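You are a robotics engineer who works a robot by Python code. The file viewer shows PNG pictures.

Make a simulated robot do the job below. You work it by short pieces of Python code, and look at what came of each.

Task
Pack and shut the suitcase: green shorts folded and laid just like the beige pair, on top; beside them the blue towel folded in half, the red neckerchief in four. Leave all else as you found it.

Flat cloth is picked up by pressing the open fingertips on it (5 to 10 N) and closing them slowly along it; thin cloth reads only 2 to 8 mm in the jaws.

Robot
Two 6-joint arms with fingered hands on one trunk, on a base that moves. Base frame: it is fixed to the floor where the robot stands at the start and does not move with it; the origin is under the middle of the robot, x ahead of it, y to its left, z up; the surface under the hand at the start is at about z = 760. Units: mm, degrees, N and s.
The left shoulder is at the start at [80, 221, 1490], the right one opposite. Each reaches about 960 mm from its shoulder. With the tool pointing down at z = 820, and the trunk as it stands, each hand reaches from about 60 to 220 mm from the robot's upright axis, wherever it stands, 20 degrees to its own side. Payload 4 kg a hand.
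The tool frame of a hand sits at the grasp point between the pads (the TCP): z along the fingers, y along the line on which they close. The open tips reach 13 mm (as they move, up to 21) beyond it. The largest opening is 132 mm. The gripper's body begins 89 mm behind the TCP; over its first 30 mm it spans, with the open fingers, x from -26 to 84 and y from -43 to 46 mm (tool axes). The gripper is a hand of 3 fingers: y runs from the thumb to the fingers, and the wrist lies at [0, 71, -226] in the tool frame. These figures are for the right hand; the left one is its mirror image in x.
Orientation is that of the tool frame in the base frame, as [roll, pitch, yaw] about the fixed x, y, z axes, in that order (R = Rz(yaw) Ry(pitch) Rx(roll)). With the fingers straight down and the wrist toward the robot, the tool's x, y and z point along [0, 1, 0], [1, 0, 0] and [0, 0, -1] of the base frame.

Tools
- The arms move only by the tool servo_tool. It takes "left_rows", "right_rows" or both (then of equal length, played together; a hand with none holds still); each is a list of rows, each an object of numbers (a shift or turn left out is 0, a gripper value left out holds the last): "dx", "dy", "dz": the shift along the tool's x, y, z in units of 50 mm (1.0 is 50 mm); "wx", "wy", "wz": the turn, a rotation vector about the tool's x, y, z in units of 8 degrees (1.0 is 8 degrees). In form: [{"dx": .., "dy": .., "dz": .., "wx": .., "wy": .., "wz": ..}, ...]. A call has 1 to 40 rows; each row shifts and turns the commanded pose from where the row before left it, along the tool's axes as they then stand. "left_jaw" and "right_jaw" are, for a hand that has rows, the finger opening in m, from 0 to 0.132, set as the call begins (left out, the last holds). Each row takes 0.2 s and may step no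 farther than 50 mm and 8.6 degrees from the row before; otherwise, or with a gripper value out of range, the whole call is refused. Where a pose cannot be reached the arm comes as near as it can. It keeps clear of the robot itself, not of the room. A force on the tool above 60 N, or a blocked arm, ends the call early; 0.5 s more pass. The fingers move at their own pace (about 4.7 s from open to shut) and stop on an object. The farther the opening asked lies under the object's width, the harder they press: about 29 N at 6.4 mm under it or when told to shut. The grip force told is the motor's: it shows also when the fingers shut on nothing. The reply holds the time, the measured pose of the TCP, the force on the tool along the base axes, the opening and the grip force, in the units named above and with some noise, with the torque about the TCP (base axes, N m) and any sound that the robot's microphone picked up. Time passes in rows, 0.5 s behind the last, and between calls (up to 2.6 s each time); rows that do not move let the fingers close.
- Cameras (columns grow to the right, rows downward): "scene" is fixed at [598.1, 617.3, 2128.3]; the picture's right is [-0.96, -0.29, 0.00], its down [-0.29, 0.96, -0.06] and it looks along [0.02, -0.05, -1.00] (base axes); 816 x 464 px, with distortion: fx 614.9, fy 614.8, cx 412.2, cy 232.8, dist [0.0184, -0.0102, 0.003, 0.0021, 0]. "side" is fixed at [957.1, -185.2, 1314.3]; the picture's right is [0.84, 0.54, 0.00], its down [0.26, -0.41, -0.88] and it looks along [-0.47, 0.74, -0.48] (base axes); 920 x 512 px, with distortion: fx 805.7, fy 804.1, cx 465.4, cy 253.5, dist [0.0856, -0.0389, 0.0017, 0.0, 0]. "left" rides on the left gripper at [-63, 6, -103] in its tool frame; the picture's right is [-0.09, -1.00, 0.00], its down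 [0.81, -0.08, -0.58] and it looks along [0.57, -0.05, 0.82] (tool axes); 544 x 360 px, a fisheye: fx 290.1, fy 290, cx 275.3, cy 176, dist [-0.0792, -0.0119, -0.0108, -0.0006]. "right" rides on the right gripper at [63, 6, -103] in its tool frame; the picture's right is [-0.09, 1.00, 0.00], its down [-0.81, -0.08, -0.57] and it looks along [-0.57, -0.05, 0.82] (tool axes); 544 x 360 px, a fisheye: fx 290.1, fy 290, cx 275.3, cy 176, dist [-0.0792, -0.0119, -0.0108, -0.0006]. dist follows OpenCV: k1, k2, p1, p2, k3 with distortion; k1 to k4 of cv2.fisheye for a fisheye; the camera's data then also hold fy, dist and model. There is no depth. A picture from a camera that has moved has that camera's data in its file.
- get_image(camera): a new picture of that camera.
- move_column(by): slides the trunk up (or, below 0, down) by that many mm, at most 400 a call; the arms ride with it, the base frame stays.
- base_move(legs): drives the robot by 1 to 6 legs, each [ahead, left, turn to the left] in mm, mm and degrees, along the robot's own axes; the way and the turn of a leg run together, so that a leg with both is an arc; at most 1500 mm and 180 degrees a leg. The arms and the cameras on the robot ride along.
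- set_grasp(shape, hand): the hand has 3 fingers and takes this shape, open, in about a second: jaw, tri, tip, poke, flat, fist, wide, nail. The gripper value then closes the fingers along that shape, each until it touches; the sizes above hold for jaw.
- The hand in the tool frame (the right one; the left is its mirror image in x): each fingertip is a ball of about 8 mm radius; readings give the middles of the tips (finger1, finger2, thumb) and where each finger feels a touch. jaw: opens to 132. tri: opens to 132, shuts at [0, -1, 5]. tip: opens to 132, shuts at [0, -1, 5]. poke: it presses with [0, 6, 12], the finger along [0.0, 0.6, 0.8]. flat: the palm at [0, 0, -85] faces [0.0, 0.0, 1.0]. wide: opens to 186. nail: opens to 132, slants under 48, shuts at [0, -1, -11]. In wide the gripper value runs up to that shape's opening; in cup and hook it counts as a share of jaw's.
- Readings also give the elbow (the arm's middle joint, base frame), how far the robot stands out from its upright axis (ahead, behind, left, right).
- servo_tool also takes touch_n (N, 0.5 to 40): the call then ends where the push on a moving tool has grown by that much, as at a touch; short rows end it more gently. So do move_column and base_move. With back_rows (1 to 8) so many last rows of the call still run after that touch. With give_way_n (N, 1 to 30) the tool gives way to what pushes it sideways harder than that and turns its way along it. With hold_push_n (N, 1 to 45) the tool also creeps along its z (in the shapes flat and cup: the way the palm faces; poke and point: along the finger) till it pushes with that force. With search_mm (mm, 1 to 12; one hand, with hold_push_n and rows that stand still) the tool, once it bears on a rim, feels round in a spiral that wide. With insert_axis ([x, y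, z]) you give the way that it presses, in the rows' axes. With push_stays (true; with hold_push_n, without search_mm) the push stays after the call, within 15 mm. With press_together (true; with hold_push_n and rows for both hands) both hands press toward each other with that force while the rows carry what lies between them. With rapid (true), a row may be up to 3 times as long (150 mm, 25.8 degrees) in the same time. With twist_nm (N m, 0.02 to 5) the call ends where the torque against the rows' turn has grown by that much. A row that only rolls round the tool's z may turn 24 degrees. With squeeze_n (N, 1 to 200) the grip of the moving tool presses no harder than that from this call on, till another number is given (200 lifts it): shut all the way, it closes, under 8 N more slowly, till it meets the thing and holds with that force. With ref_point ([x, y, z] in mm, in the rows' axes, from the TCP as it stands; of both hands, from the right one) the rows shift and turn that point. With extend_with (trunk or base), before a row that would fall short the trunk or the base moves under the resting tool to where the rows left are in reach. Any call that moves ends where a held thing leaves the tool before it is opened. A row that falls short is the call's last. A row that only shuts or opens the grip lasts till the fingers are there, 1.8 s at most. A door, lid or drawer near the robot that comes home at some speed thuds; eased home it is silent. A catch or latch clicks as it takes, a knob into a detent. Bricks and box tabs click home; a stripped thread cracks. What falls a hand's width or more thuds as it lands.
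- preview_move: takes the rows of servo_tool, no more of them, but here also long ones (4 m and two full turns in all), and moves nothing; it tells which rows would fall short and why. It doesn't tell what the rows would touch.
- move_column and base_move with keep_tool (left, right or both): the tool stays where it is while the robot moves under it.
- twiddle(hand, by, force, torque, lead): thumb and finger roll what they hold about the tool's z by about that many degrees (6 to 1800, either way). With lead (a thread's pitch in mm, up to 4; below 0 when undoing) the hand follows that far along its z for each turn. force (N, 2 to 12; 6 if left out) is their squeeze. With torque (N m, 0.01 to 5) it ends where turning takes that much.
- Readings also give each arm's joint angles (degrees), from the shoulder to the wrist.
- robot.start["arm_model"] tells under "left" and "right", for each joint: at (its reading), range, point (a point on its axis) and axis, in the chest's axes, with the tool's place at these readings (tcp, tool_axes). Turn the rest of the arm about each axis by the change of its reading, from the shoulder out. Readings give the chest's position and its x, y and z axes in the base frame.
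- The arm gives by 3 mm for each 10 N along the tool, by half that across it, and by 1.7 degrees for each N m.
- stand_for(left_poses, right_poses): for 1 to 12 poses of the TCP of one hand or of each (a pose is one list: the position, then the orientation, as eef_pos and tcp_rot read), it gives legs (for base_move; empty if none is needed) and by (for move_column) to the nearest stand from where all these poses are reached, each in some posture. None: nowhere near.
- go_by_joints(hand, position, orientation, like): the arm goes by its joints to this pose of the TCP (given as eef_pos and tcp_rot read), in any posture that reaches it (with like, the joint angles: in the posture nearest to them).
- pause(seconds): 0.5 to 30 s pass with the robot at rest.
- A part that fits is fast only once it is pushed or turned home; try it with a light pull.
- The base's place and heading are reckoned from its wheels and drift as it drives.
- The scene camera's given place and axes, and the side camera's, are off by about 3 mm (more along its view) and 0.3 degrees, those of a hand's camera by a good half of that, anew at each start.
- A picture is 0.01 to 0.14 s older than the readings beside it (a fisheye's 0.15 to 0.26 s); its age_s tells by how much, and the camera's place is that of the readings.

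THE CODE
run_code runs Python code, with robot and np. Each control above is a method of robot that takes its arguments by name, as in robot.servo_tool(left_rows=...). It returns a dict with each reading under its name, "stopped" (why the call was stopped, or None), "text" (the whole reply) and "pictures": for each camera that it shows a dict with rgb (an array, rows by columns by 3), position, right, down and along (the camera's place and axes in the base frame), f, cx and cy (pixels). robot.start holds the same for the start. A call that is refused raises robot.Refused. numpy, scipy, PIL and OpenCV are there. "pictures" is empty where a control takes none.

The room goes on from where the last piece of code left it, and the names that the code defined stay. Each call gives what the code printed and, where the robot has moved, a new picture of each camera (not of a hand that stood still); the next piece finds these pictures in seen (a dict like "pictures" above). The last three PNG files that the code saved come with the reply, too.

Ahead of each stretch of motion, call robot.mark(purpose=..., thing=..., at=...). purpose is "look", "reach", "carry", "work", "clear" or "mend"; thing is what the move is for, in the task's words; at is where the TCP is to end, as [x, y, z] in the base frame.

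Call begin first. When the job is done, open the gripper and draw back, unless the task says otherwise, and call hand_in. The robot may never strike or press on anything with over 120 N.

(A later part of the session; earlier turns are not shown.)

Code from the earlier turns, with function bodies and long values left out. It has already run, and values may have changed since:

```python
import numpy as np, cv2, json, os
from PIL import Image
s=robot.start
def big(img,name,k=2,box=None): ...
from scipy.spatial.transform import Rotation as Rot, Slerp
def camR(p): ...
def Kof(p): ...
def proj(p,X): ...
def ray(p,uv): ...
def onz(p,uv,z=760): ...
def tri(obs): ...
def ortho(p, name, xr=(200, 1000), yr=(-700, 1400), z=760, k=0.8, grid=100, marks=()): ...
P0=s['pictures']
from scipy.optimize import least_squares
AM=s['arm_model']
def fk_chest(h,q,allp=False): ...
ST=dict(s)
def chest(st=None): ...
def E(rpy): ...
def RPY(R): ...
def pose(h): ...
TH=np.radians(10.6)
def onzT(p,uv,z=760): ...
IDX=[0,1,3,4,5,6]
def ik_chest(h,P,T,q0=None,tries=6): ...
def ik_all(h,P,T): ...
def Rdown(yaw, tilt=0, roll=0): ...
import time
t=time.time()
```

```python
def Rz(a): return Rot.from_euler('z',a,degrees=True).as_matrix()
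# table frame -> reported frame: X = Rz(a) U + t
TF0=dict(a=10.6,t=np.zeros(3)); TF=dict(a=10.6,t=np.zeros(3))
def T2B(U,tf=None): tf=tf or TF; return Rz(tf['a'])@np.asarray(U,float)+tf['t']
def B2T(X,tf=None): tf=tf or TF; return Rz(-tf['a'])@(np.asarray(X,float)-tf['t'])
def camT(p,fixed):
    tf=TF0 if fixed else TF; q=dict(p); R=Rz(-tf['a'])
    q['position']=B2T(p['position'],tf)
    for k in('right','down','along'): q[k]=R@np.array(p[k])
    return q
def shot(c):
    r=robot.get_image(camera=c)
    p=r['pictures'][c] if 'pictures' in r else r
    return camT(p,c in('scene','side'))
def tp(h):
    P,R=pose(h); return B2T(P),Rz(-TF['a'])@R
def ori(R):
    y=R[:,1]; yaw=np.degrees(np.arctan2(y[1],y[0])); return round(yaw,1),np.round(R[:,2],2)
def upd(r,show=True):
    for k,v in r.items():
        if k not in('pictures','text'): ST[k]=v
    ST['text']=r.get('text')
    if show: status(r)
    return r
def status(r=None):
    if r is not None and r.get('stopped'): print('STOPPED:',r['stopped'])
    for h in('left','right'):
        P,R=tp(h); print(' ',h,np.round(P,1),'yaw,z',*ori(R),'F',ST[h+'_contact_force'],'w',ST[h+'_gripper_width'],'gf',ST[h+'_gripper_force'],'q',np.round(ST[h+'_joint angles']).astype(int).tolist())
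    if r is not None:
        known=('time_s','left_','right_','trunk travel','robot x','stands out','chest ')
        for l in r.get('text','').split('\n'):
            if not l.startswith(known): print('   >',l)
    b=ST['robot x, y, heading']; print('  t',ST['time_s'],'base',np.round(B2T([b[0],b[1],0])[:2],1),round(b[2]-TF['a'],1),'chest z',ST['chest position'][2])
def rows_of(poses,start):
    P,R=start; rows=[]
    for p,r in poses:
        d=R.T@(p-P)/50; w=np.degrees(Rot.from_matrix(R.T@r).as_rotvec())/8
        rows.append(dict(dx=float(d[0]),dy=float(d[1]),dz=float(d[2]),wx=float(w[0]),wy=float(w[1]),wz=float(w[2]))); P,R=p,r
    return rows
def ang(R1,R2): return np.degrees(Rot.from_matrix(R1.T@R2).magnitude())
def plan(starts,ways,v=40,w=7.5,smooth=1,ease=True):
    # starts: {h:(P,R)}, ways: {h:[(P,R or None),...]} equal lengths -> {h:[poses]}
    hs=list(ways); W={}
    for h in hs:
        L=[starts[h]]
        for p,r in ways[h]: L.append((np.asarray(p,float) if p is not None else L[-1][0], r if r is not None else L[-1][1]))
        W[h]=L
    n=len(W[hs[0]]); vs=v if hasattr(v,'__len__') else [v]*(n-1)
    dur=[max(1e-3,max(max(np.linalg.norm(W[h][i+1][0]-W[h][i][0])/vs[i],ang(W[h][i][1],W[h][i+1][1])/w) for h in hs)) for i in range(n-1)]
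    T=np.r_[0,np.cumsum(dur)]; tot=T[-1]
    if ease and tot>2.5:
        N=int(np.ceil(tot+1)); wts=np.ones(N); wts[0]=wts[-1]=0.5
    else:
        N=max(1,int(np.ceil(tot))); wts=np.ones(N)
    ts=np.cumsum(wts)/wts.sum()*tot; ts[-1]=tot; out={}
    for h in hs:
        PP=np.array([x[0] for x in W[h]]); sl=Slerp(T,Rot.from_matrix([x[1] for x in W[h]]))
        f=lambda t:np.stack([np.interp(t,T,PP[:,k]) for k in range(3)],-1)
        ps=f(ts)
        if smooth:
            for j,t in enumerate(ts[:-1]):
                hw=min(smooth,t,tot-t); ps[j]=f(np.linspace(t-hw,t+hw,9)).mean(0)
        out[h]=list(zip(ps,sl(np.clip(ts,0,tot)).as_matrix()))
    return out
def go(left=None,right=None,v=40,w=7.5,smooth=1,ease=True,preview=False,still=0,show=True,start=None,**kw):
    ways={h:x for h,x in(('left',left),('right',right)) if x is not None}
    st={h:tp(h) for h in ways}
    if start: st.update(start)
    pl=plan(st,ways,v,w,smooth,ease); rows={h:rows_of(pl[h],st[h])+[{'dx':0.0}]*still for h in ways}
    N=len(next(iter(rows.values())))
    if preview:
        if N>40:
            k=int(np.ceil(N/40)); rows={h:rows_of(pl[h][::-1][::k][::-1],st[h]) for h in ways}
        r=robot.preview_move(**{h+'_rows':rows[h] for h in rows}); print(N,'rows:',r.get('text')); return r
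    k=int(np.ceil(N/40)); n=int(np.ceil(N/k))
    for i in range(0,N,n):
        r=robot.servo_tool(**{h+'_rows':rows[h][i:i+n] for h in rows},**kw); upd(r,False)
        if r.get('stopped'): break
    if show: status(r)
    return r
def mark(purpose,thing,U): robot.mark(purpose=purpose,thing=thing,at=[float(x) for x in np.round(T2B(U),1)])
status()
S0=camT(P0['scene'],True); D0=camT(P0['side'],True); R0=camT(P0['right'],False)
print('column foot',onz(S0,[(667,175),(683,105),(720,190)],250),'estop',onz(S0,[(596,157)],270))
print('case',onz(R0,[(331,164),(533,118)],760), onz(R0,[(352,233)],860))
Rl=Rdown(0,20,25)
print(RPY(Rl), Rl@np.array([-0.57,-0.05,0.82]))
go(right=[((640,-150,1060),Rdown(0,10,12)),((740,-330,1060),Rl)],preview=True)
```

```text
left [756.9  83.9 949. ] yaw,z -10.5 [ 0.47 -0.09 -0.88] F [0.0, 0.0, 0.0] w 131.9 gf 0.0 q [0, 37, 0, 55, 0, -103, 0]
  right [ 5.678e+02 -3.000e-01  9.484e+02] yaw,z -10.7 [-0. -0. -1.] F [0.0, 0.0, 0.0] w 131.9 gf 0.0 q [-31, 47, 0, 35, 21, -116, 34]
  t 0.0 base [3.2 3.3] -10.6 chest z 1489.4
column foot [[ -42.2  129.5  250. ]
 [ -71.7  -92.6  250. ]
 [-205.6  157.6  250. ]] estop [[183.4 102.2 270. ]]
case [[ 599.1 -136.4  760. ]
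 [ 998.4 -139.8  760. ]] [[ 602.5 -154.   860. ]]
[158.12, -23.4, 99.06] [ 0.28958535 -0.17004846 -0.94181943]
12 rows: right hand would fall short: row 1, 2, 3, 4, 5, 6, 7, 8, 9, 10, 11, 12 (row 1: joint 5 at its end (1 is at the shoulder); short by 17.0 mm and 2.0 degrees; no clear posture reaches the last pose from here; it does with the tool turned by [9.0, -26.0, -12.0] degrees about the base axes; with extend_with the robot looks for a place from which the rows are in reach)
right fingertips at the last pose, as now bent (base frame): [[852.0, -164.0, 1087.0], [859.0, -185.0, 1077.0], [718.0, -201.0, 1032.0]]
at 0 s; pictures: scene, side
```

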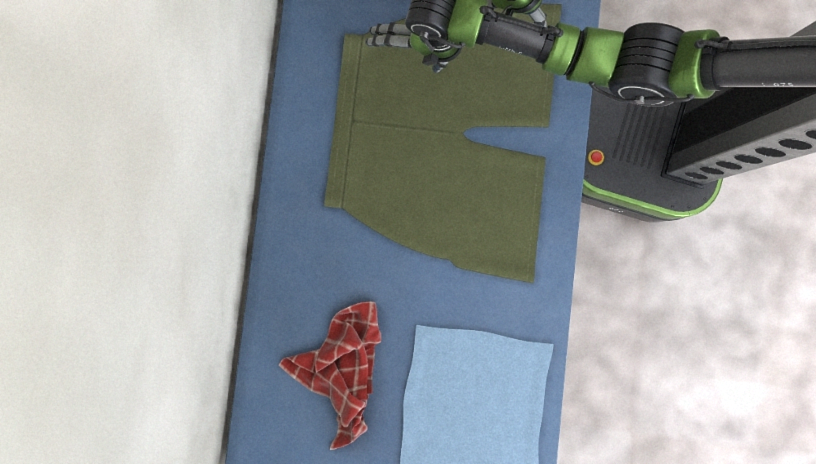

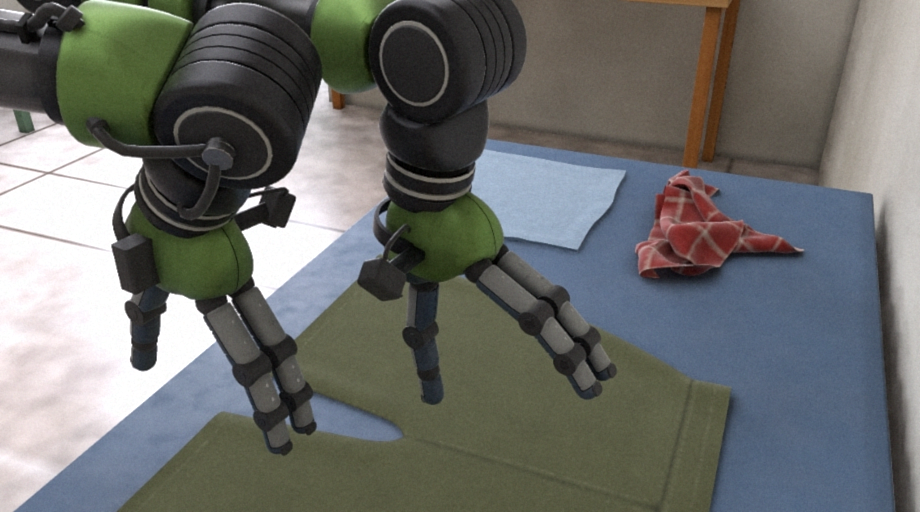

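```python
mL=AM['left']; _p=np.array(mL['point']); _at=mL['at']
_a1=np.arctan2(_p[3][2]-_p[1][2],_p[3][0]-_p[1][0]); L1=np.hypot(_p[3][2]-_p[1][2],_p[3][0]-_p[1][0])
_a2=np.arctan2(_p[5][2]-_p[3][2],_p[5][0]-_p[3][0]); L2=np.hypot(_p[5][2]-_p[3][2],_p[5][0]-_p[3][0])
_a5=np.arctan2(0.0304,0.9995)
def ikA(h,P,T,flip=False):
    # P,T in chest frame; right hand by mirroring
    if h=='right':
        M=np.diag([1,-1,1.]); P=M@P+np.array([0,-2.8,0]); T=M@T@np.diag([-1,1,1.])
    W=P+T@np.array([0,70.7,-225.6]); d=W-np.array([74.6,219.4,0.6])
    q1=np.arctan2(d[1],d[0]); r=np.hypot(d[0],d[1]); D=np.hypot(r,d[2])
    c=(D*D-L1*L1-L2*L2)/(2*L1*L2)
    if abs(c)>1: return None
    b=np.arccos(c); a1=np.arctan2(d[2],r)-np.arctan2(L2*np.sin(b),L1+L2*np.cos(b)); a2=a1+b
    q2=_at[1]+np.degrees(a1-_a1); q4=_at[3]+np.degrees(b-(_a2-_a1)); a5=a2+_a5-_a2
    F=Rz(np.degrees(q1))@Rot.from_euler('y',-a5).as_matrix()
    ax=T@np.array([0,-0.643,0.766]); yy=T@np.array([1.,0,0])
    G=F.T@np.stack([ax,yy,np.cross(ax,yy)],1)
    al,be,ga=Rot.from_matrix(G).as_euler('XYX',degrees=True)
    if flip: al,be,ga=(al+360)%360-180,-be,(ga+360)%360-180
    return np.array([np.degrees(q1),q2,0,q4,-al,-be,-ga])
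RG=np.array(mL['range'])
def reach(h,U,R,stand=None,flip=False):
    # stand=(u,v,heading,chest z) in table frame
    if stand is None:
        b=ST['robot x, y, heading']; c=B2T(ST['chest position']); stand=(c[0],c[1],b[2]-TF['a'],c[2])
    C=Rz(stand[2]); q=ikA(h,C.T@(np.asarray(U,float)-np.array([stand[0],stand[1],stand[3]])),C.T@R,flip)
    if q is None: return -99,None
    mg=np.minimum(q-RG[:,0],RG[:,1]-q); mg[3]=min(q[3]-22,RG[3,1]-q[3])
    return round(float(mg[IDX].min()),1),np.round(q).astype(int).tolist()
for h in('left','right'): print(reach(h,*tp(h)),ST[h+'_joint angles'])
for yaw,tilt,roll in[(0,35,25),(-45,25,25),(-60,15,30),(-90,0,35),(-30,30,30),(-90,0,45)]:
    R=Rdown(yaw,tilt,roll); print(yaw,tilt,roll,np.round(R@np.array([-0.57,-0.05,0.82]),2),[reach('right',U,R) for U in[(700,-300,1020),(760,-330,1020),(680,-330,1100)]])
```

```text
(13.4, [0, 38, 0, 52, 0, -102, 0]) [0.0, 36.9, 0.0, 54.6, 0.0, -102.7, 0.0]
(1.2, [-31, 49, 0, 30, 21, -114, 33]) [-30.7, 47.2, 0.0, 34.7, 21.4, -115.8, 34.3]
0 35 25 [ 0.52 -0.17 -0.83] [(8.5, [5, 42, 0, 52, 17, -106, -27]), (-99, None), (-5.7, [8, 41, 0, 67, 18, -121, -26])]
-45 25 25 [ 0.14 -0.38 -0.91] [(11.3, [1, 35, 0, 66, 26, -104, 25]), (15.1, [3, 51, 0, 37, 25, -93, 18]), (-1.8, [4, 36, 0, 78, 28, -117, 29])]
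-60 15 30 [ 0.03 -0.22 -0.97] [(15.0, [3, 35, 0, 65, 37, -100, 38]), (13.2, [4, 51, 0, 35, 36, -90, 29]), (2.7, [6, 35, 0, 78, 39, -112, 44])]
-90 0 35 [ 0.    0.05 -1.  ] [(32.8, [4, 27, 0, 74, 48, -82, 64]), (29.4, [5, 40, 0, 51, 49, -77, 56]), (21.5, [8, 28, 0, 86, 49, -94, 71])]
-30 30 30 [ 0.35 -0.3  -0.89] [(10.2, [4, 35, 0, 64, 26, -105, 4]), (10.1, [5, 53, 0, 32, 25, -92, -4]), (-3.1, [7, 36, 0, 76, 29, -118, 7])]
-90 0 45 [ 0.18  0.05 -0.98] [(39.6, [5, 22, 0, 78, 52, -75, 55]), (35.9, [6, 34, 0, 58, 54, -72, 48]), (28.5, [9, 23, 0, 90, 52, -86, 63])]
at 0 s; pictures: none, as the robot has not moved
```

```python
Rl=Rdown(-90,0,40)
W=[((640,-150,985),Rdown(-50,5,22)),((735,-350,1010),Rl)]
r=go(right=W,preview=True)
if 'fall short' not in r['text'] or 'no row' in r['text']:
    mark('look','beige shorts in the suitcase',W[-1][0])
    go(right=W)
    R1=shot('right'); big(R1['rgb'],'r.png',3); ortho(R1,'o.png',xr=(500,1150),yr=(-800,-50),z=780,k=1.6,grid=50)
```

```text
13 rows: right hand would fall short: row 1, 2 (row 1: joint 5 at its end (1 is at the shoulder); short by 7.0 mm and 2.0 degrees; another posture of the arm reaches the last pose; with extend_with the robot looks for a place from which the rows are in reach)
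right fingertips at the last pose, as now bent (base frame): [[811.0, -281.0, 1015.0], [793.0, -284.0, 1000.0], [774.0, -136.0, 1008.0]]
at 0 s; pictures: scene, side
```

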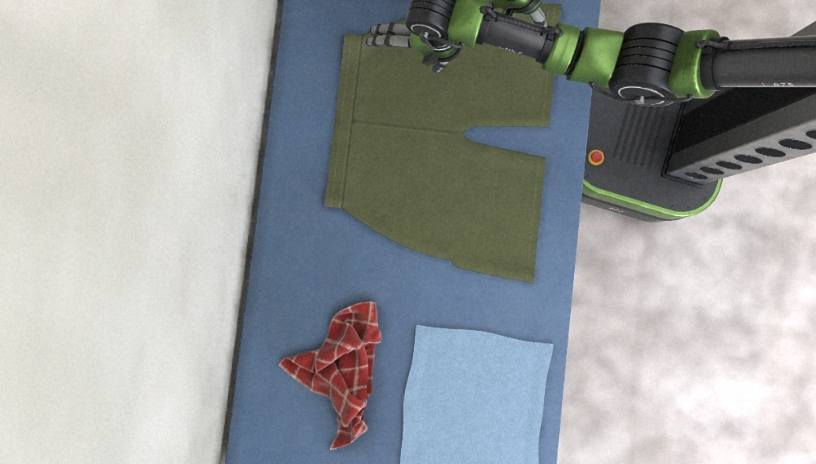

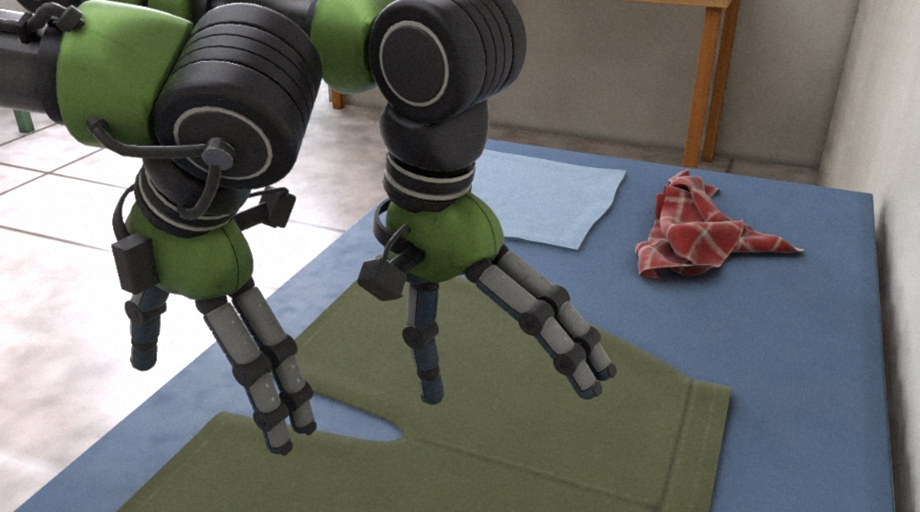

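```python
W=[((600,-30,948),Rdown(-25,12,5)),((660,-170,975),Rdown(-58,8,25)),((735,-350,1010),Rl)]
r=go(right=W,preview=True)
def okp(r): 
    import re
    t=r['text']; m=re.findall(r'short by ([\d.]+) mm',t)
    return all(float(x)<6 for x in m)
if okp(r):
    mark('look','beige shorts in the suitcase',W[-1][0])
    go(right=W)
    R1=shot('right'); big(R1['rgb'],'r.png',3); ortho(R1,'o.png',xr=(500,1150),yr=(-800,-50),z=780,k=1.6,grid=50)
```

```text
14 rows: every row is in reach
right fingertips at the last pose, as now bent (base frame): [[811.0, -281.0, 1015.0], [793.0, -284.0, 999.0], [774.0, -136.0, 1008.0]]
  left [756.7  82.9 949.4] yaw,z -10.5 [ 0.47 -0.09 -0.88] F [-0.7, 0.0, -0.1] w 131.9 gf 0.0 q [0, 37, 0, 55, 0, -103, 0]
  right [ 733.5 -351.2 1011.1] yaw,z -90.0 [ 0.64  0.   -0.76] F [0.5, 1.0, 0.2] w 131.9 gf 0.1 q [8, 33, 0, 62, 52, -78, 52]
   > right joints allow a turn about the tool's z of: [90.0, -240.0]
  t 4.2 base [3.2 3.3] -10.6 chest z 1489.4
at 4 s; pictures: scene, right, side, r.png, o.png
```

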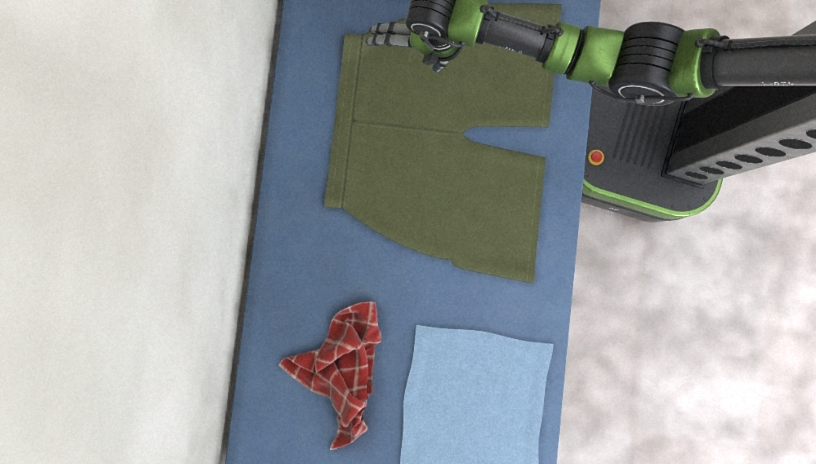

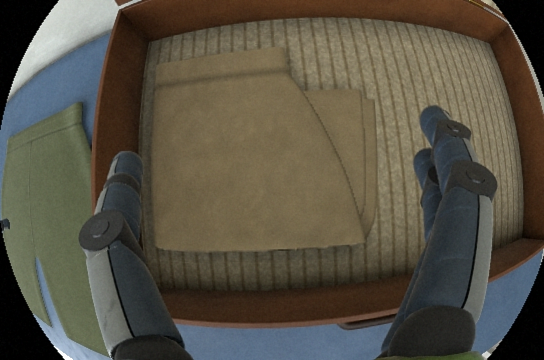

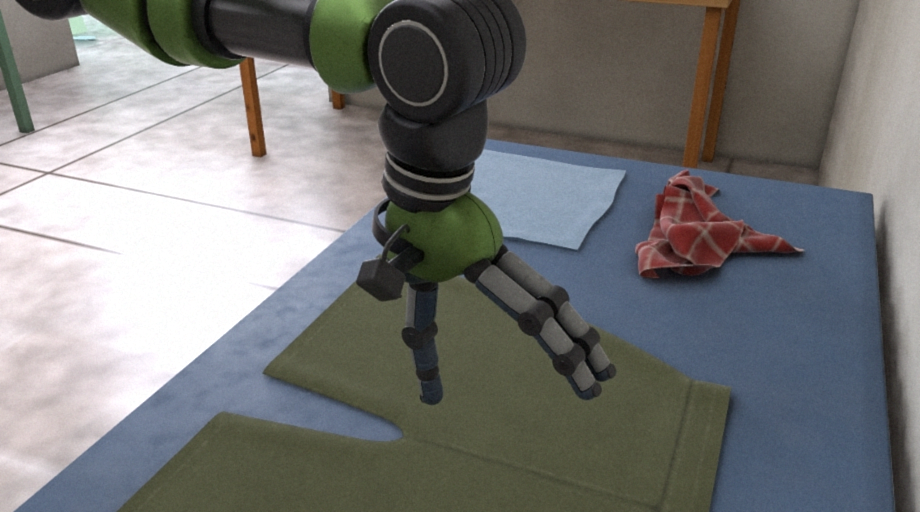

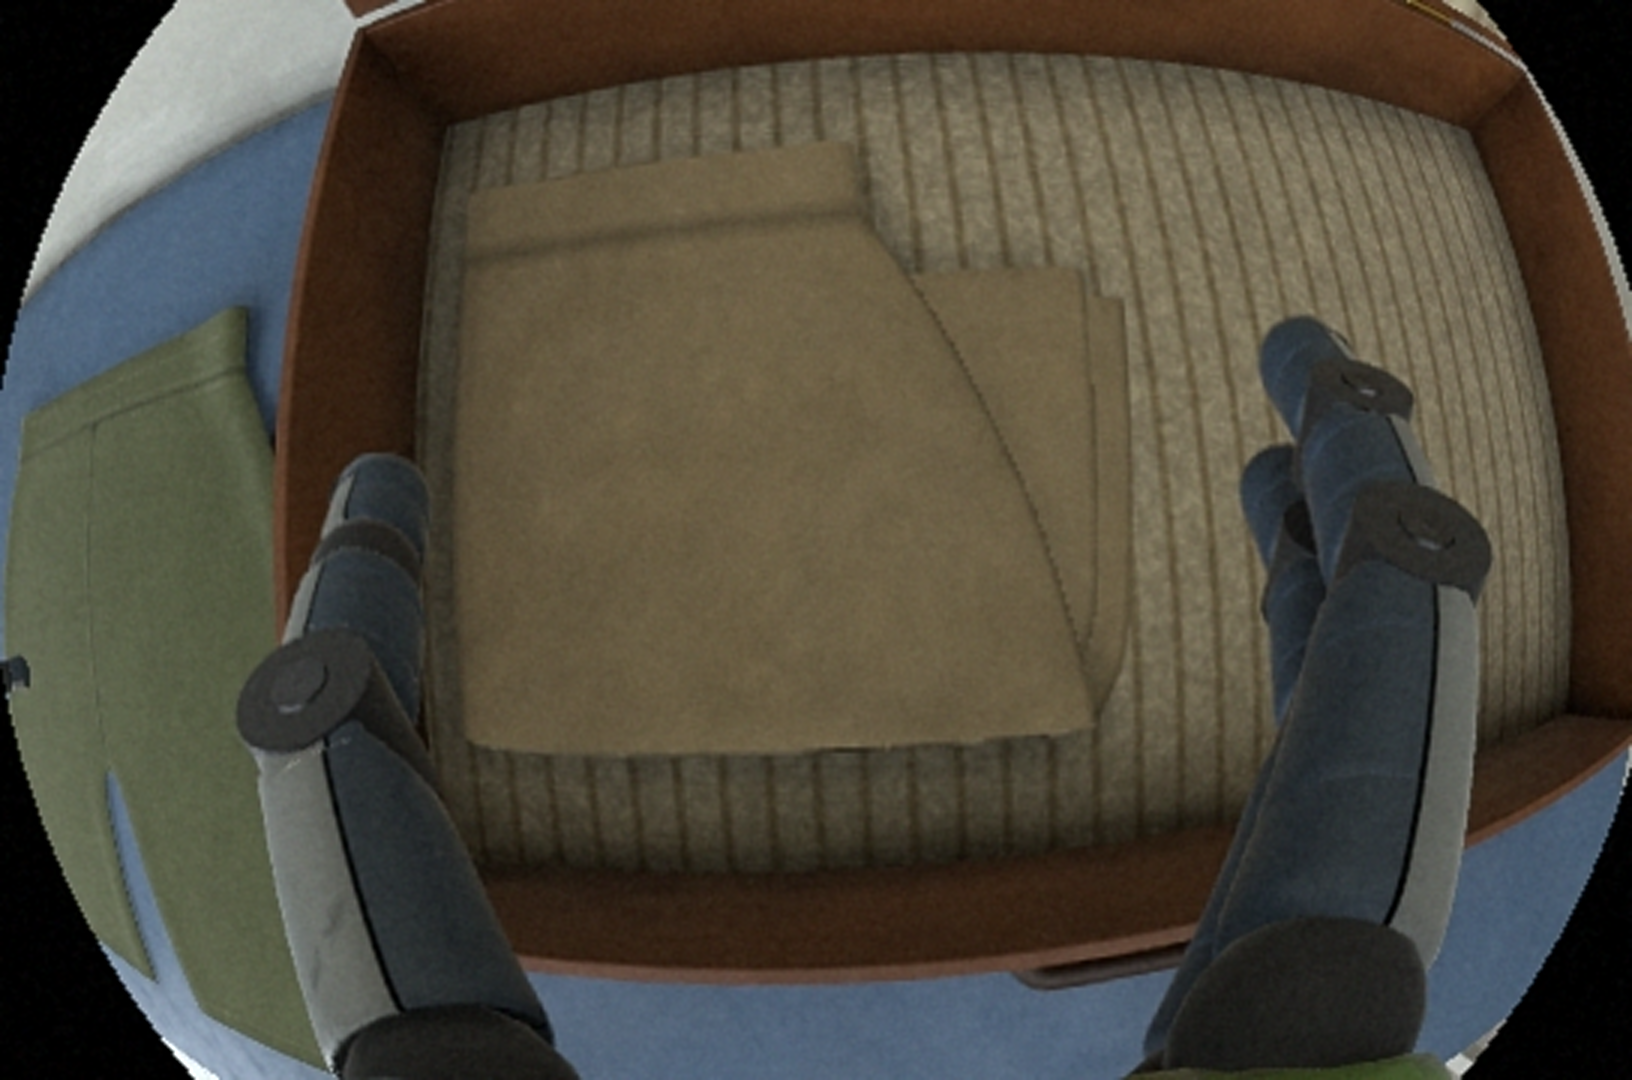

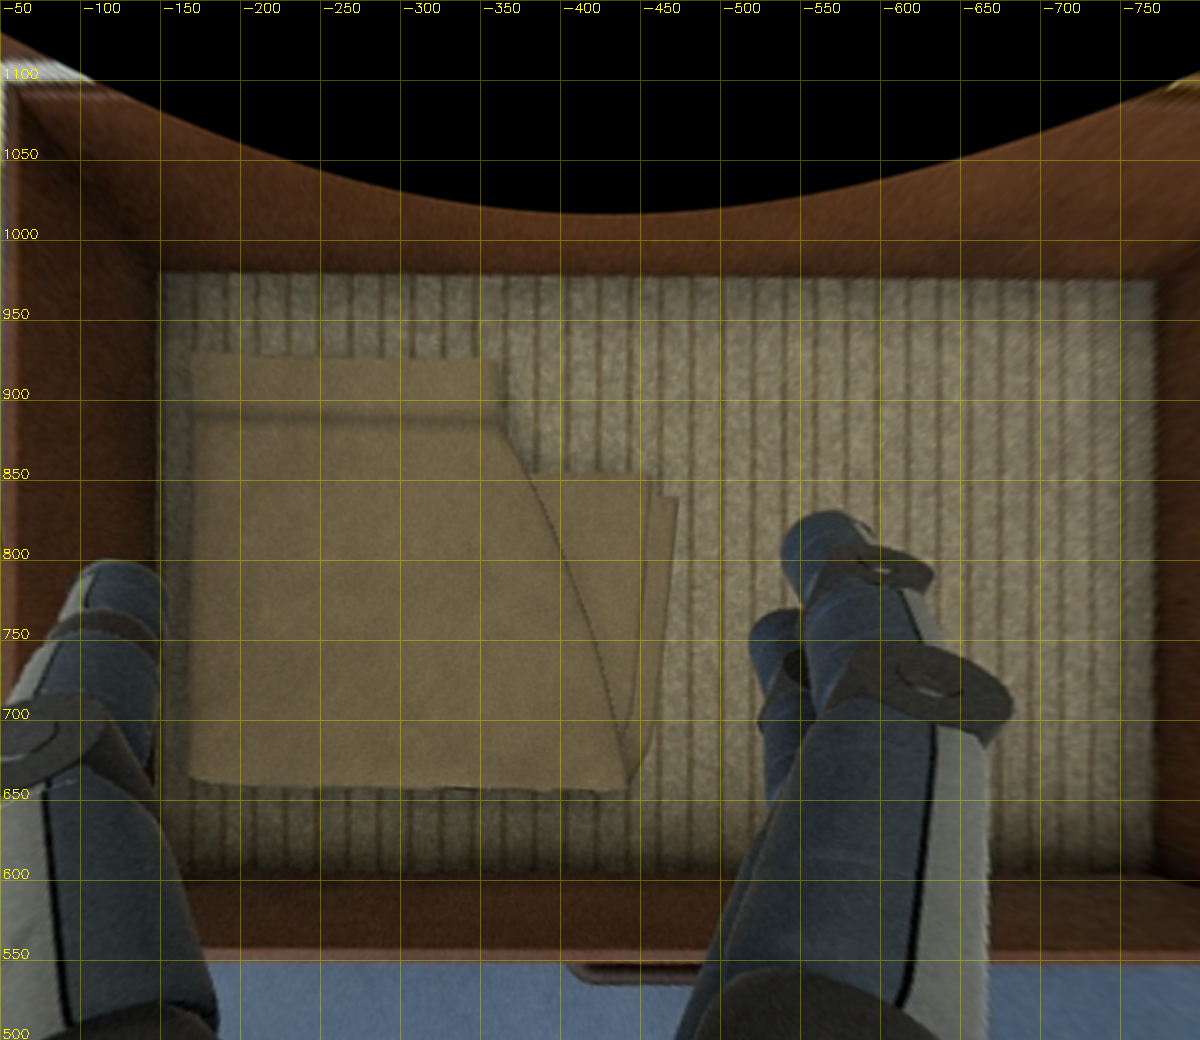

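```python
def pz(U,R): return [float(x) for x in np.round(T2B(U),1)]+RPY(Rz(TF['a'])@R)
for U in[(900,100,765),(1000,100,765),(1100,100,765),(1250,100,765)]:
    r=robot.stand_for(right_poses=[pz(U,Rdown(-90))]); print(U,{k:v for k,v in r.items() if k not in('pictures',)})
# averaged close view of the beige pair
ims=[shot('right') for _ in range(6)]
R1=dict(ims[0]); R1['rgb']=np.mean([i['rgb'] for i in ims],0).astype(np.uint8)
raw=ortho(R1,None,xr=(620,960),yr=(-520,-130),z=775,k=3.2,grid=0)
g=raw.astype(float); g=np.clip((g-g.mean())*2.5+128,0,255).astype(np.uint8); Image.fromarray(g).save('b.png')
print('rim corner FL', tri([(R0,(352,233)),(R1,(93,290))]))
print(R1['position'])
```

```text
(900, 100, 765) {'stopped': None, 'text': 'legs: [[300.0, 225.0, 0.0]]\nby: -300.0', 'legs': [[300.0, 225.0, 0.0]], 'by': -300.0}
(1000, 100, 765) {'stopped': None, 'text': 'legs: [[300.0, 150.0, 0.0], [0.0, 0.0, 30.0]]\nby: -300.0', 'legs': [[300.0, 150.0, 0.0], [0.0, 0.0, 30.0]], 'by': -300.0}
(1100, 100, 765) {'stopped': None, 'text': 'legs: [[300.0, 225.0, 0.0], [0.0, 0.0, 30.0]]\nby: -400.0', 'legs': [[300.0, 225.0, 0.0], [0.0, 0.0, 30.0]], 'by': -400.0}
(1250, 100, 765) {'stopped': None, 'text': 'legs: None\nby: None', 'legs': None, 'by': None}
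rim corner FL (array([ 610.8, -123.2,  883.3]), [10.9, 10.9])
[ 715.84371019 -356.46333975 1129.3       ]
at 4 s; pictures: scene, side, b.png
```

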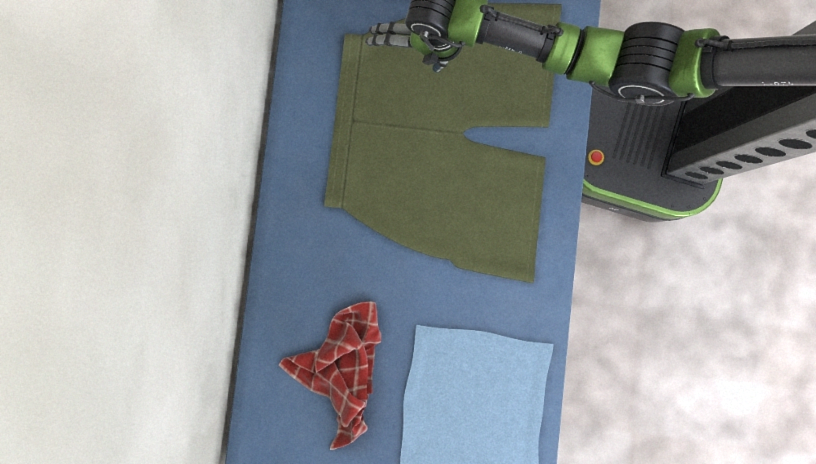

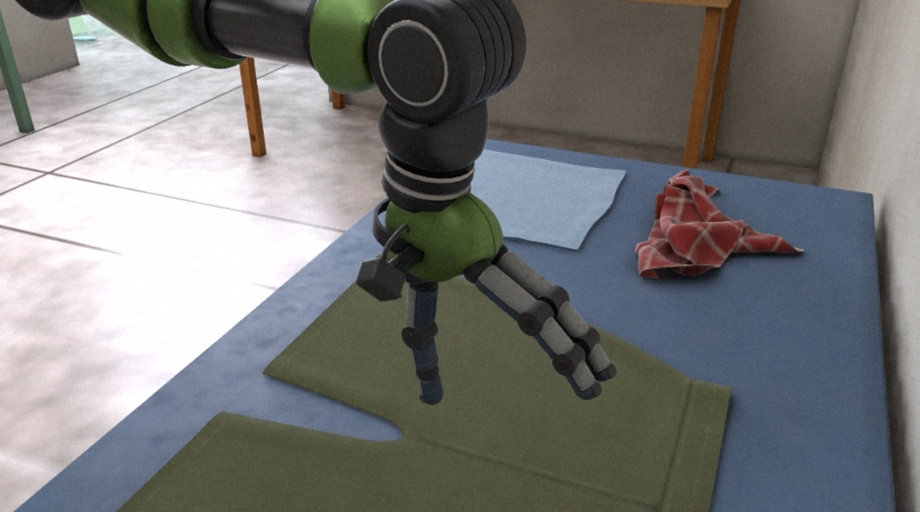

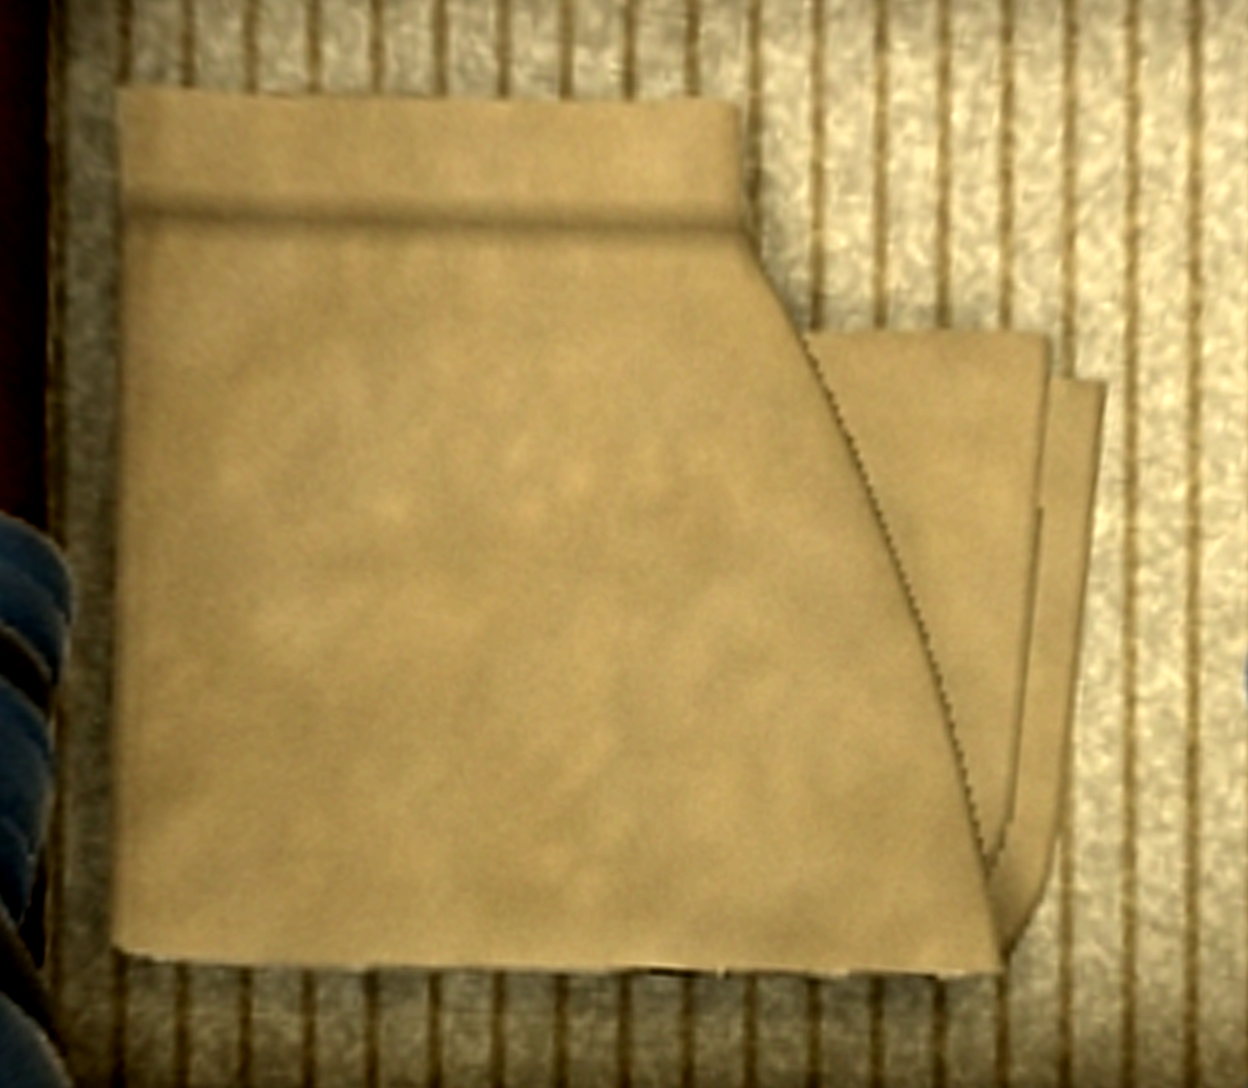

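```python
def segd(a,b,c,d):
    t=np.linspace(0,1,9)[:,None]; P=a+(b-a)*t; e=d-c; L=e@e
    s_=np.clip((P-c)@e/max(L,1e-9),0,1)[:,None]
    return np.linalg.norm(P-(c+s_*e),axis=1).min()
def caps(h,U,R,stand):
    C=Rz(stand[2]); o=np.array([stand[0],stand[1],stand[3]],float); sg=1 if h=='left' else -1
    U=np.asarray(U,float); W=U+R@np.array([0,70.7,-225.6]); S=o+C@np.array([74.6,sg*221,0.5]); d=W-S; D=np.linalg.norm(d)
    r=np.hypot(d[0],d[1]); c=np.clip((D*D-L1*L1-L2*L2)/(2*L1*L2),-1,1); b=np.arccos(c)
    a1=np.arctan2(d[2],r)-np.arctan2(L2*np.sin(b),L1+L2*np.cos(b)); El=S+L1*np.array([np.cos(a1)*d[0]/r,np.cos(a1)*d[1]/r,np.sin(a1)])
    Pm=U+R@np.array([0,0,-125.]); cam=U+R@np.array([-sg*70,6,-108.])
    return [(S,El,62),(El,W,58),(W,Pm,58),(Pm,U,28),(cam,cam,28)]
def colcaps(stand):
    C=Rz(stand[2]); o=np.array([stand[0],stand[1],0.])
    return [(o+C@np.array([-125,y,300.]),o+C@np.array([-125,y,1600.]),85) for y in(-50,50)]
def clear(A,B): return min(segd(a,b,c,d)-r1-r2 for a,b,r1 in A for c,d,r2 in B)
def evalp(pl,pr,stand,full=False):
    ml=reach('left',*pl,stand)[0] if pl else 99; mr=reach('right',*pr,stand)[0] if pr else 99
    if min(ml,mr)<0 and not full: return min(ml,mr),-99
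    cs=[caps(h,*p,stand) for h,p in(('left',pl),('right',pr)) if p]
    c=clear(cs[0],cs[1]) if len(cs)==2 else 999
    for A in cs:
        c=min(c,clear(A[1:],colcaps(stand)))
        if A[0][1][0]>280: c=min(c,A[0][1][2]-62-800)
    return min(ml,mr),round(c)
def colok(stand):
    C=Rz(stand[2]); return max((C@np.array([x,y,0]))[0] for x in(-40,-220) for y in(-135,135))+stand[0]<345-40
import itertools
def foldposes(yf,yn,rf=0):
    far=[((890,365,765),Rdown(yf,0,rf*np.sign(-yf))),((890,186,900),Rdown(yf,15*np.sign(yf),rf*np.sign(-yf))),((890,10,780),Rdown(yf,30*np.sign(yf),rf*np.sign(-yf)))]
    near=[((455,480,765),Rdown(yn)),((455,186,980),Rdown(yn,20*np.sign(yn))),((455,-105,780),Rdown(yn,40*np.sign(yn)))]
    return far,near
res=[];t=time.time()
for farh in('left','right'):
  for yf,yn in[(90,90),(90,-90),(-90,90)]:
    far,near=foldposes(yf,yn)
    for ub,vb,hd,cz in itertools.product((150,220,290),range(-200,601,100),(-45,-30,-15,0,15,30,45),(1200,1300,1400)):
        stand=(ub,vb,hd,cz)
        if not colok(stand): continue
        sc=99
        for i in(0,2,1):
            m,c=evalp(*((far[i],near[i]) if farh=='left' else(near[i],far[i])),stand); sc=min(sc,m,c/3)
            if sc<-8: break
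        res.append((sc,farh,yf,yn,stand))
res.sort(key=lambda x:-x[0]); print(time.time()-t)
for x in res[:12]: print(x)
```

```text
0.84039306640625
(-9.0, 'left', 90, -90, (220, 400, -30, 1200))
(-9.333333333333334, 'left', 90, -90, (150, 400, -30, 1200))
(-9.333333333333334, 'right', 90, 90, (150, 600, 30, 1200))
(-9.666666666666666, 'left', 90, -90, (220, 200, 0, 1300))
(-10.333333333333334, 'left', 90, -90, (220, 400, 15, 1200))
(-10.666666666666666, 'left', 90, -90, (150, 100, 0, 1200))
(-10.666666666666666, 'left', 90, -90, (290, 100, 0, 1300))
(-11.0, 'left', 90, -90, (150, 100, -30, 1200))
(-11.333333333333334, 'left', 90, -90, (150, 300, -30, 1300))
(-11.333333333333334, 'left', 90, -90, (290, 400, 0, 1200))
(-11.333333333333334, 'right', 90, 90, (220, 600, 30, 1200))
(-11.666666666666666, 'left', 90, -90, (150, 200, -30, 1300))
at 4 s; pictures: none, as the robot has not moved
```

```python
res=[];t=time.time()
for farh in('left','right'):
  for yf,yn in[(90,90),(90,-90),(-90,90),(-90,-90)]:
    far,near=foldposes(yf,yn)
    for ub,hd,cz in itertools.product((150,220,290),(-45,-30,-15,0,15,30,45),(1200,1280,1360,1440)):
        if not colok((ub,0,hd,cz)): continue
        out=[]
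        for i in(0,2):
            best=(-999,0)
            for vb in range(-400,801,50):
                m,c=evalp(*((far[i],near[i]) if farh=='left' else(near[i],far[i])),(ub,vb,hd,cz)); sc=min(m,c/3)
                if sc>best[0]: best=(round(sc,1),vb,m,c)
            out.append(best)
        res.append((min(out[0][0],out[1][0]),farh,yf,yn,(ub,hd,cz),out))
res.sort(key=lambda x:-x[0]); print(time.time()-t)
for x in res[:25]: print(x)
```

```text
6.3913893699646
(31.7, 'left', 90, -90, (290, -15, 1440), [(31.7, 400, 33.4, 95), (34.0, -150, 34.0, 119)])
(31.0, 'left', 90, -90, (220, -45, 1440), [(33.0, 500, 35.1, 99), (31.0, -150, 31.0, 119)])
(27.0, 'left', 90, -90, (220, -30, 1440), [(27.0, 400, 29.2, 81), (34.8, -150, 34.8, 119)])
(26.0, 'right', 90, 90, (220, 45, 1440), [(27.7, 500, 29.5, 83), (26.0, -200, 27.8, 78)])
(25.2, 'left', 90, -90, (150, -45, 1360), [(26.2, 550, 26.2, 92), (25.2, -400, 25.2, 85)])
(25.2, 'left', 90, -90, (220, -15, 1360), [(25.2, 450, 25.2, 89), (27.9, -100, 27.9, 91)])
(24.4, 'right', 90, 90, (220, 30, 1440), [(31.0, 550, 32.0, 93), (24.4, -100, 24.4, 75)])
(23.8, 'left', 90, -90, (290, 0, 1360), [(23.8, 450, 23.8, 101), (25.2, -150, 25.2, 114)])
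(22.5, 'left', -90, -90, (290, -15, 1440), [(22.5, 300, 22.5, 68), (25.2, -350, 25.2, 91)])
(22.1, 'left', 90, -90, (220, -30, 1360), [(30.7, 550, 30.7, 117), (22.1, -100, 22.1, 112)])
(21.9, 'left', 90, -90, (290, -15, 1360), [(26.8, 500, 26.8, 109), (21.9, -100, 21.9, 98)])
(21.4, 'right', -90, 90, (220, 45, 1440), [(32.5, 400, 32.5, 119), (21.4, -200, 21.4, 75)])
(21.2, 'left', -90, -90, (220, -45, 1440), [(21.2, 400, 21.2, 67), (28.3, -250, 28.3, 104)])
(20.2, 'left', 90, -90, (150, -30, 1360), [(20.2, 450, 20.2, 75), (29.3, -100, 29.3, 125)])
(19.7, 'left', 90, -90, (150, -45, 1440), [(19.7, 350, 19.7, 71), (27.0, -150, 27.0, 138)])
(19.4, 'right', 90, 90, (150, 45, 1440), [(20.7, 550, 20.7, 97), (19.4, -50, 19.4, 75)])
(19.1, 'right', -90, 90, (290, 15, 1360), [(25.2, 450, 25.2, 118), (19.1, -250, 19.1, 95)])
(18.9, 'left', 90, -90, (220, -45, 1360), [(26.6, 550, 26.6, 83), (18.9, -50, 18.9, 121)])
(17.9, 'left', 90, -90, (150, -30, 1280), [(18.7, 500, 22.3, 56), (17.9, -50, 17.9, 123)])
(17.2, 'left', -90, -90, (220, -15, 1360), [(17.2, 350, 17.2, 54), (26.3, -350, 26.3, 87)])
(17.1, 'left', 90, -90, (220, -15, 1280), [(20.5, 500, 20.5, 75), (17.1, -50, 17.1, 64)])
(17.1, 'left', -90, -90, (150, -45, 1360), [(17.1, 450, 17.1, 52), (27.0, -250, 27.2, 81)])
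(16.6, 'right', 90, 90, (290, 15, 1440), [(27.4, 550, 27.4, 100), (16.6, -100, 16.6, 78)])
(16.6, 'right', -90, 90, (290, 15, 1440), [(36.3, 450, 36.3, 118), (16.6, -100, 16.6, 77)])
(16.3, 'left', 90, -90, (220, 0, 1280), [(16.3, 450, 16.3, 81), (20.3, -150, 20.3, 92)])
at 4 s; pictures: none, as the robot has not moved
```

```python
print('hem R corner: right cam',onz(R0,[(198.5,192)],763),'scene',onz(S0,[(561,5)],763))
print('waist R corner: right cam',onz(R0,[(512,45)],763),onz(R1,[(82,102.5)],763),'scene',onz(S0,[(344.5,34.5)],763))
L0=camT(P0['left'],False)
print('waist L corner: left cam',onz(L0,[(258,260)],763),'scene',onz(S0,[(324.5,206)],763),'side',onz(D0,[(730,387)],763))
print('crotch: left cam',onz(L0,[(476,200)],763),'scene',onz(S0,[(464,133.5)],763),'side',onz(D0,[(403,435)],763))
print('beige crease corner',tri([(R0,(383,291)),(R1,(364.5,243))]))
def interp(a,b,t): return (np.array(a[0])*(1-t)+np.array(b[0])*t, Slerp([0,1],Rot.from_matrix([a[1],b[1]]))(t).as_matrix())
res=[]
for D in(200,260,320):
  for ub,hd,cz in itertools.product((220,260,300),(-30,-20,-10.6,0),(1360,1420,1490)):
    if not colok((ub,0,hd,cz)): continue
    for v1 in range(200,501,40):
        sc=99; det=[]
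        F=[((890,345,765),Rdown(90)),((890,186+D/2-10,865),Rdown(90,10)),((890,15,785),Rdown(90,28))]
        N=[((460,455,765),Rdown(-90)),((460,186+D/2,950),Rdown(-90,-10)),((460,-95,785),Rdown(-90,-35))]
        for i,vb in((0,v1),(2,v1-D),(1,v1)):
            m,c=evalp(F[i],N[i],(ub,vb,hd,cz)); sc=min(sc,m,c/3); det.append((m,c))
            if sc<0: break
        res.append((round(sc,1),D,(ub,v1,hd,cz),det))
for D in(200,260,320):
    for x in sorted([r for r in res if r[1]==D],key=lambda x:-x[0])[:5]: print(x)
```

```text
hem R corner: right cam [[ 427.1 -129.9  763. ]] scene [[ 432.5 -130.7  763. ]]
waist R corner: right cam [[921.9  -4.8 763. ]] [[909.    4.2 763. ]] scene [[912.3  -9.6 763. ]]
waist L corner: left cam [[918.4 396.  763. ]] scene [[910.9 383.2 763. ]] side [[906.  398.4 763. ]]
crotch: left cam [[614.5 191.6 763. ]] scene [[619.1 186.4 763. ]] side [[613.3 194.2 763. ]]
beige crease corner (array([ 657.1, -441.5,  779.2]), [1.5, 1.5])
(11.7, 200, (260, 240, -30, 1490), [(20.4, 67), (14.0, 103), (29.8, 35)])
(10.3, 200, (220, 240, -20, 1420), [(29.7, 35), (10.3, 77), (21.6, 31)])
(10.3, 200, (260, 200, -20, 1490), [(19.6, 74), (11.0, 76), (30.4, 31)])
(7.7, 200, (260, 280, -30, 1490), [(23.4, 75), (7.7, 112), (28.3, 60)])
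(7.0, 200, (260, 200, -10.6, 1420), [(21.9, 27), (14.4, 24), (17.2, 21)])
(13.7, 260, (260, 280, -30, 1490), [(23.4, 75), (17.6, 102), (30.2, 41)])
(12.3, 260, (220, 280, -20, 1420), [(29.0, 44), (14.3, 77), (20.8, 37)])
(12.0, 260, (260, 240, -20, 1490), [(20.1, 80), (15.5, 81), (29.7, 36)])
(10.8, 260, (260, 320, -30, 1490), [(27.0, 83), (10.8, 107), (27.7, 66)])
(10.3, 260, (300, 240, -10.6, 1490), [(22.8, 79), (15.3, 31), (23.4, 47)])
(16.7, 320, (300, 280, -10.6, 1490), [(21.8, 84), (19.2, 50), (22.4, 54)])
(15.7, 320, (260, 320, -30, 1490), [(27.0, 83), (21.3, 102), (29.5, 47)])
(14.3, 320, (220, 320, -20, 1420), [(27.1, 60), (18.4, 80), (20.0, 43)])
(14.3, 320, (260, 320, -20, 1420), [(31.6, 43), (16.9, 62), (15.5, 48)])
(14.0, 320, (260, 360, -30, 1490), [(27.3, 92), (14.0, 103), (27.2, 73)])
at 4 s; pictures: none, as the robot has not moved
```

```python
def tips(h):
    P,R=tp(h); return np.array([P+R@np.array(t) for t in ST[h+'_fingertips']])
def crop(p,c,half=50,k=6,pts=(),rad=None):
    x0=int(c[0]-half); y0=int(c[1]-half); im=p['rgb']; im=cv2.copyMakeBorder(im,200,200,200,200,cv2.BORDER_CONSTANT)[y0+200:y0+200+2*half,x0+200:x0+200+2*half]
    im=cv2.resize(im,None,fx=k,fy=k,interpolation=cv2.INTER_CUBIC)
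    for X in pts:
        u=proj(p,X); r=8*p['f']/np.linalg.norm(X-p['position'])*k
        cv2.circle(im,(int((u[0]-x0+.5)*k),int((u[1]-y0+.5)*k)),int(r),(255,0,255),1)
    return im
def avg(c,n=4):
    ims=[shot(c) for _ in range(n)]; p=dict(ims[0]); p['rgb']=np.mean([i['rgb'] for i in ims],0).astype(np.uint8); return p
S1=avg('scene'); D1=avg('side'); T=tips('left')
a=crop(S1,proj(S1,T).mean(0),60,6,T); b=crop(D1,proj(D1,T).mean(0),120,3,T)
Image.fromarray(np.hstack([a,b])).save('c.png')
print(proj(S1,T),proj(D1,T))
stA=(260,240,-25,1490); D=210
F=[((890,352,765),Rdown(90)),((890,186+D/2-5,885),Rdown(90,10)),((890,186-D/2-5,885),Rdown(90,10)),((890,15,785),Rdown(90,28))]
N=[((460,462,765),Rdown(-90)),((460,186+D/2,985),Rdown(-90,-10)),((460,186-D/2,985),Rdown(-90,-10)),((460,-95,785),Rdown(-90,-35))]
for i,vb in((0,0),(2,-D)):
    for t in np.linspace(0,1,5):
        st=(stA[0],stA[1]+vb,stA[2],stA[3]); f=interp(F[i],F[i+1],t); n=interp(N[i],N[i+1],t)
        print(i,t,evalp(f,n,st,True),reach('left',*f,st),reach('right',*n,st))
```

```text
[[375.55625346  31.41538545]
 [371.73394953  43.45315795]
 [438.29542413  68.83839167]] [[585.1342865  392.08914818]
 [600.97911621 371.71153216]
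 [431.93197949 397.46293881]]
0 0.0 (22.5, 73) (25.9, [27, 20, 0, 48, 42, -75, 74]) (22.5, [-85, 15, 0, 56, 31, -39, 131])
0 0.25 (26.3, 42) (36.6, [24, 17, 0, 59, 38, -78, 82]) (26.3, [-81, 4, 0, 79, 30, -50, 133])
0 0.5 (31.0, 30) (34.0, [20, 15, 0, 67, 35, -81, 89]) (31.0, [-76, -4, 0, 96, 31, -59, 133])
0 0.75 (30.9, 24) (30.9, [17, 15, 0, 73, 32, -84, 95]) (36.5, [-70, -9, 0, 111, 34, -68, 132])
0 1.0 (24.3, 30) (27.7, [14, 15, 0, 78, 29, -87, 101]) (24.3, [-63, -13, 0, 123, 38, -77, 130])
2 0.0 (24.3, 30) (27.7, [14, 15, 0, 78, 29, -87, 101]) (24.3, [-63, -13, 0, 123, 38, -77, 130])
2 0.25 (29.5, 88) (32.7, [10, 17, 0, 72, 25, -82, 103]) (29.5, [-51, -20, 0, 117, 51, -73, 111])
2 0.5 (36.8, 113) (38.0, [6, 19, 0, 64, 20, -77, 105]) (36.8, [-36, -23, 0, 108, 63, -78, 91])
2 0.75 (26.2, 89) (31.2, [3, 23, 0, 53, 16, -71, 108]) (26.2, [-20, -20, 0, 95, 68, -89, 74])
2 1.0 (15.1, 89) (15.1, [-1, 30, 0, 37, 12, -62, 110]) (15.2, [-6, -13, 0, 76, 68, -100, 59])
at 4 s; pictures: c.png
```

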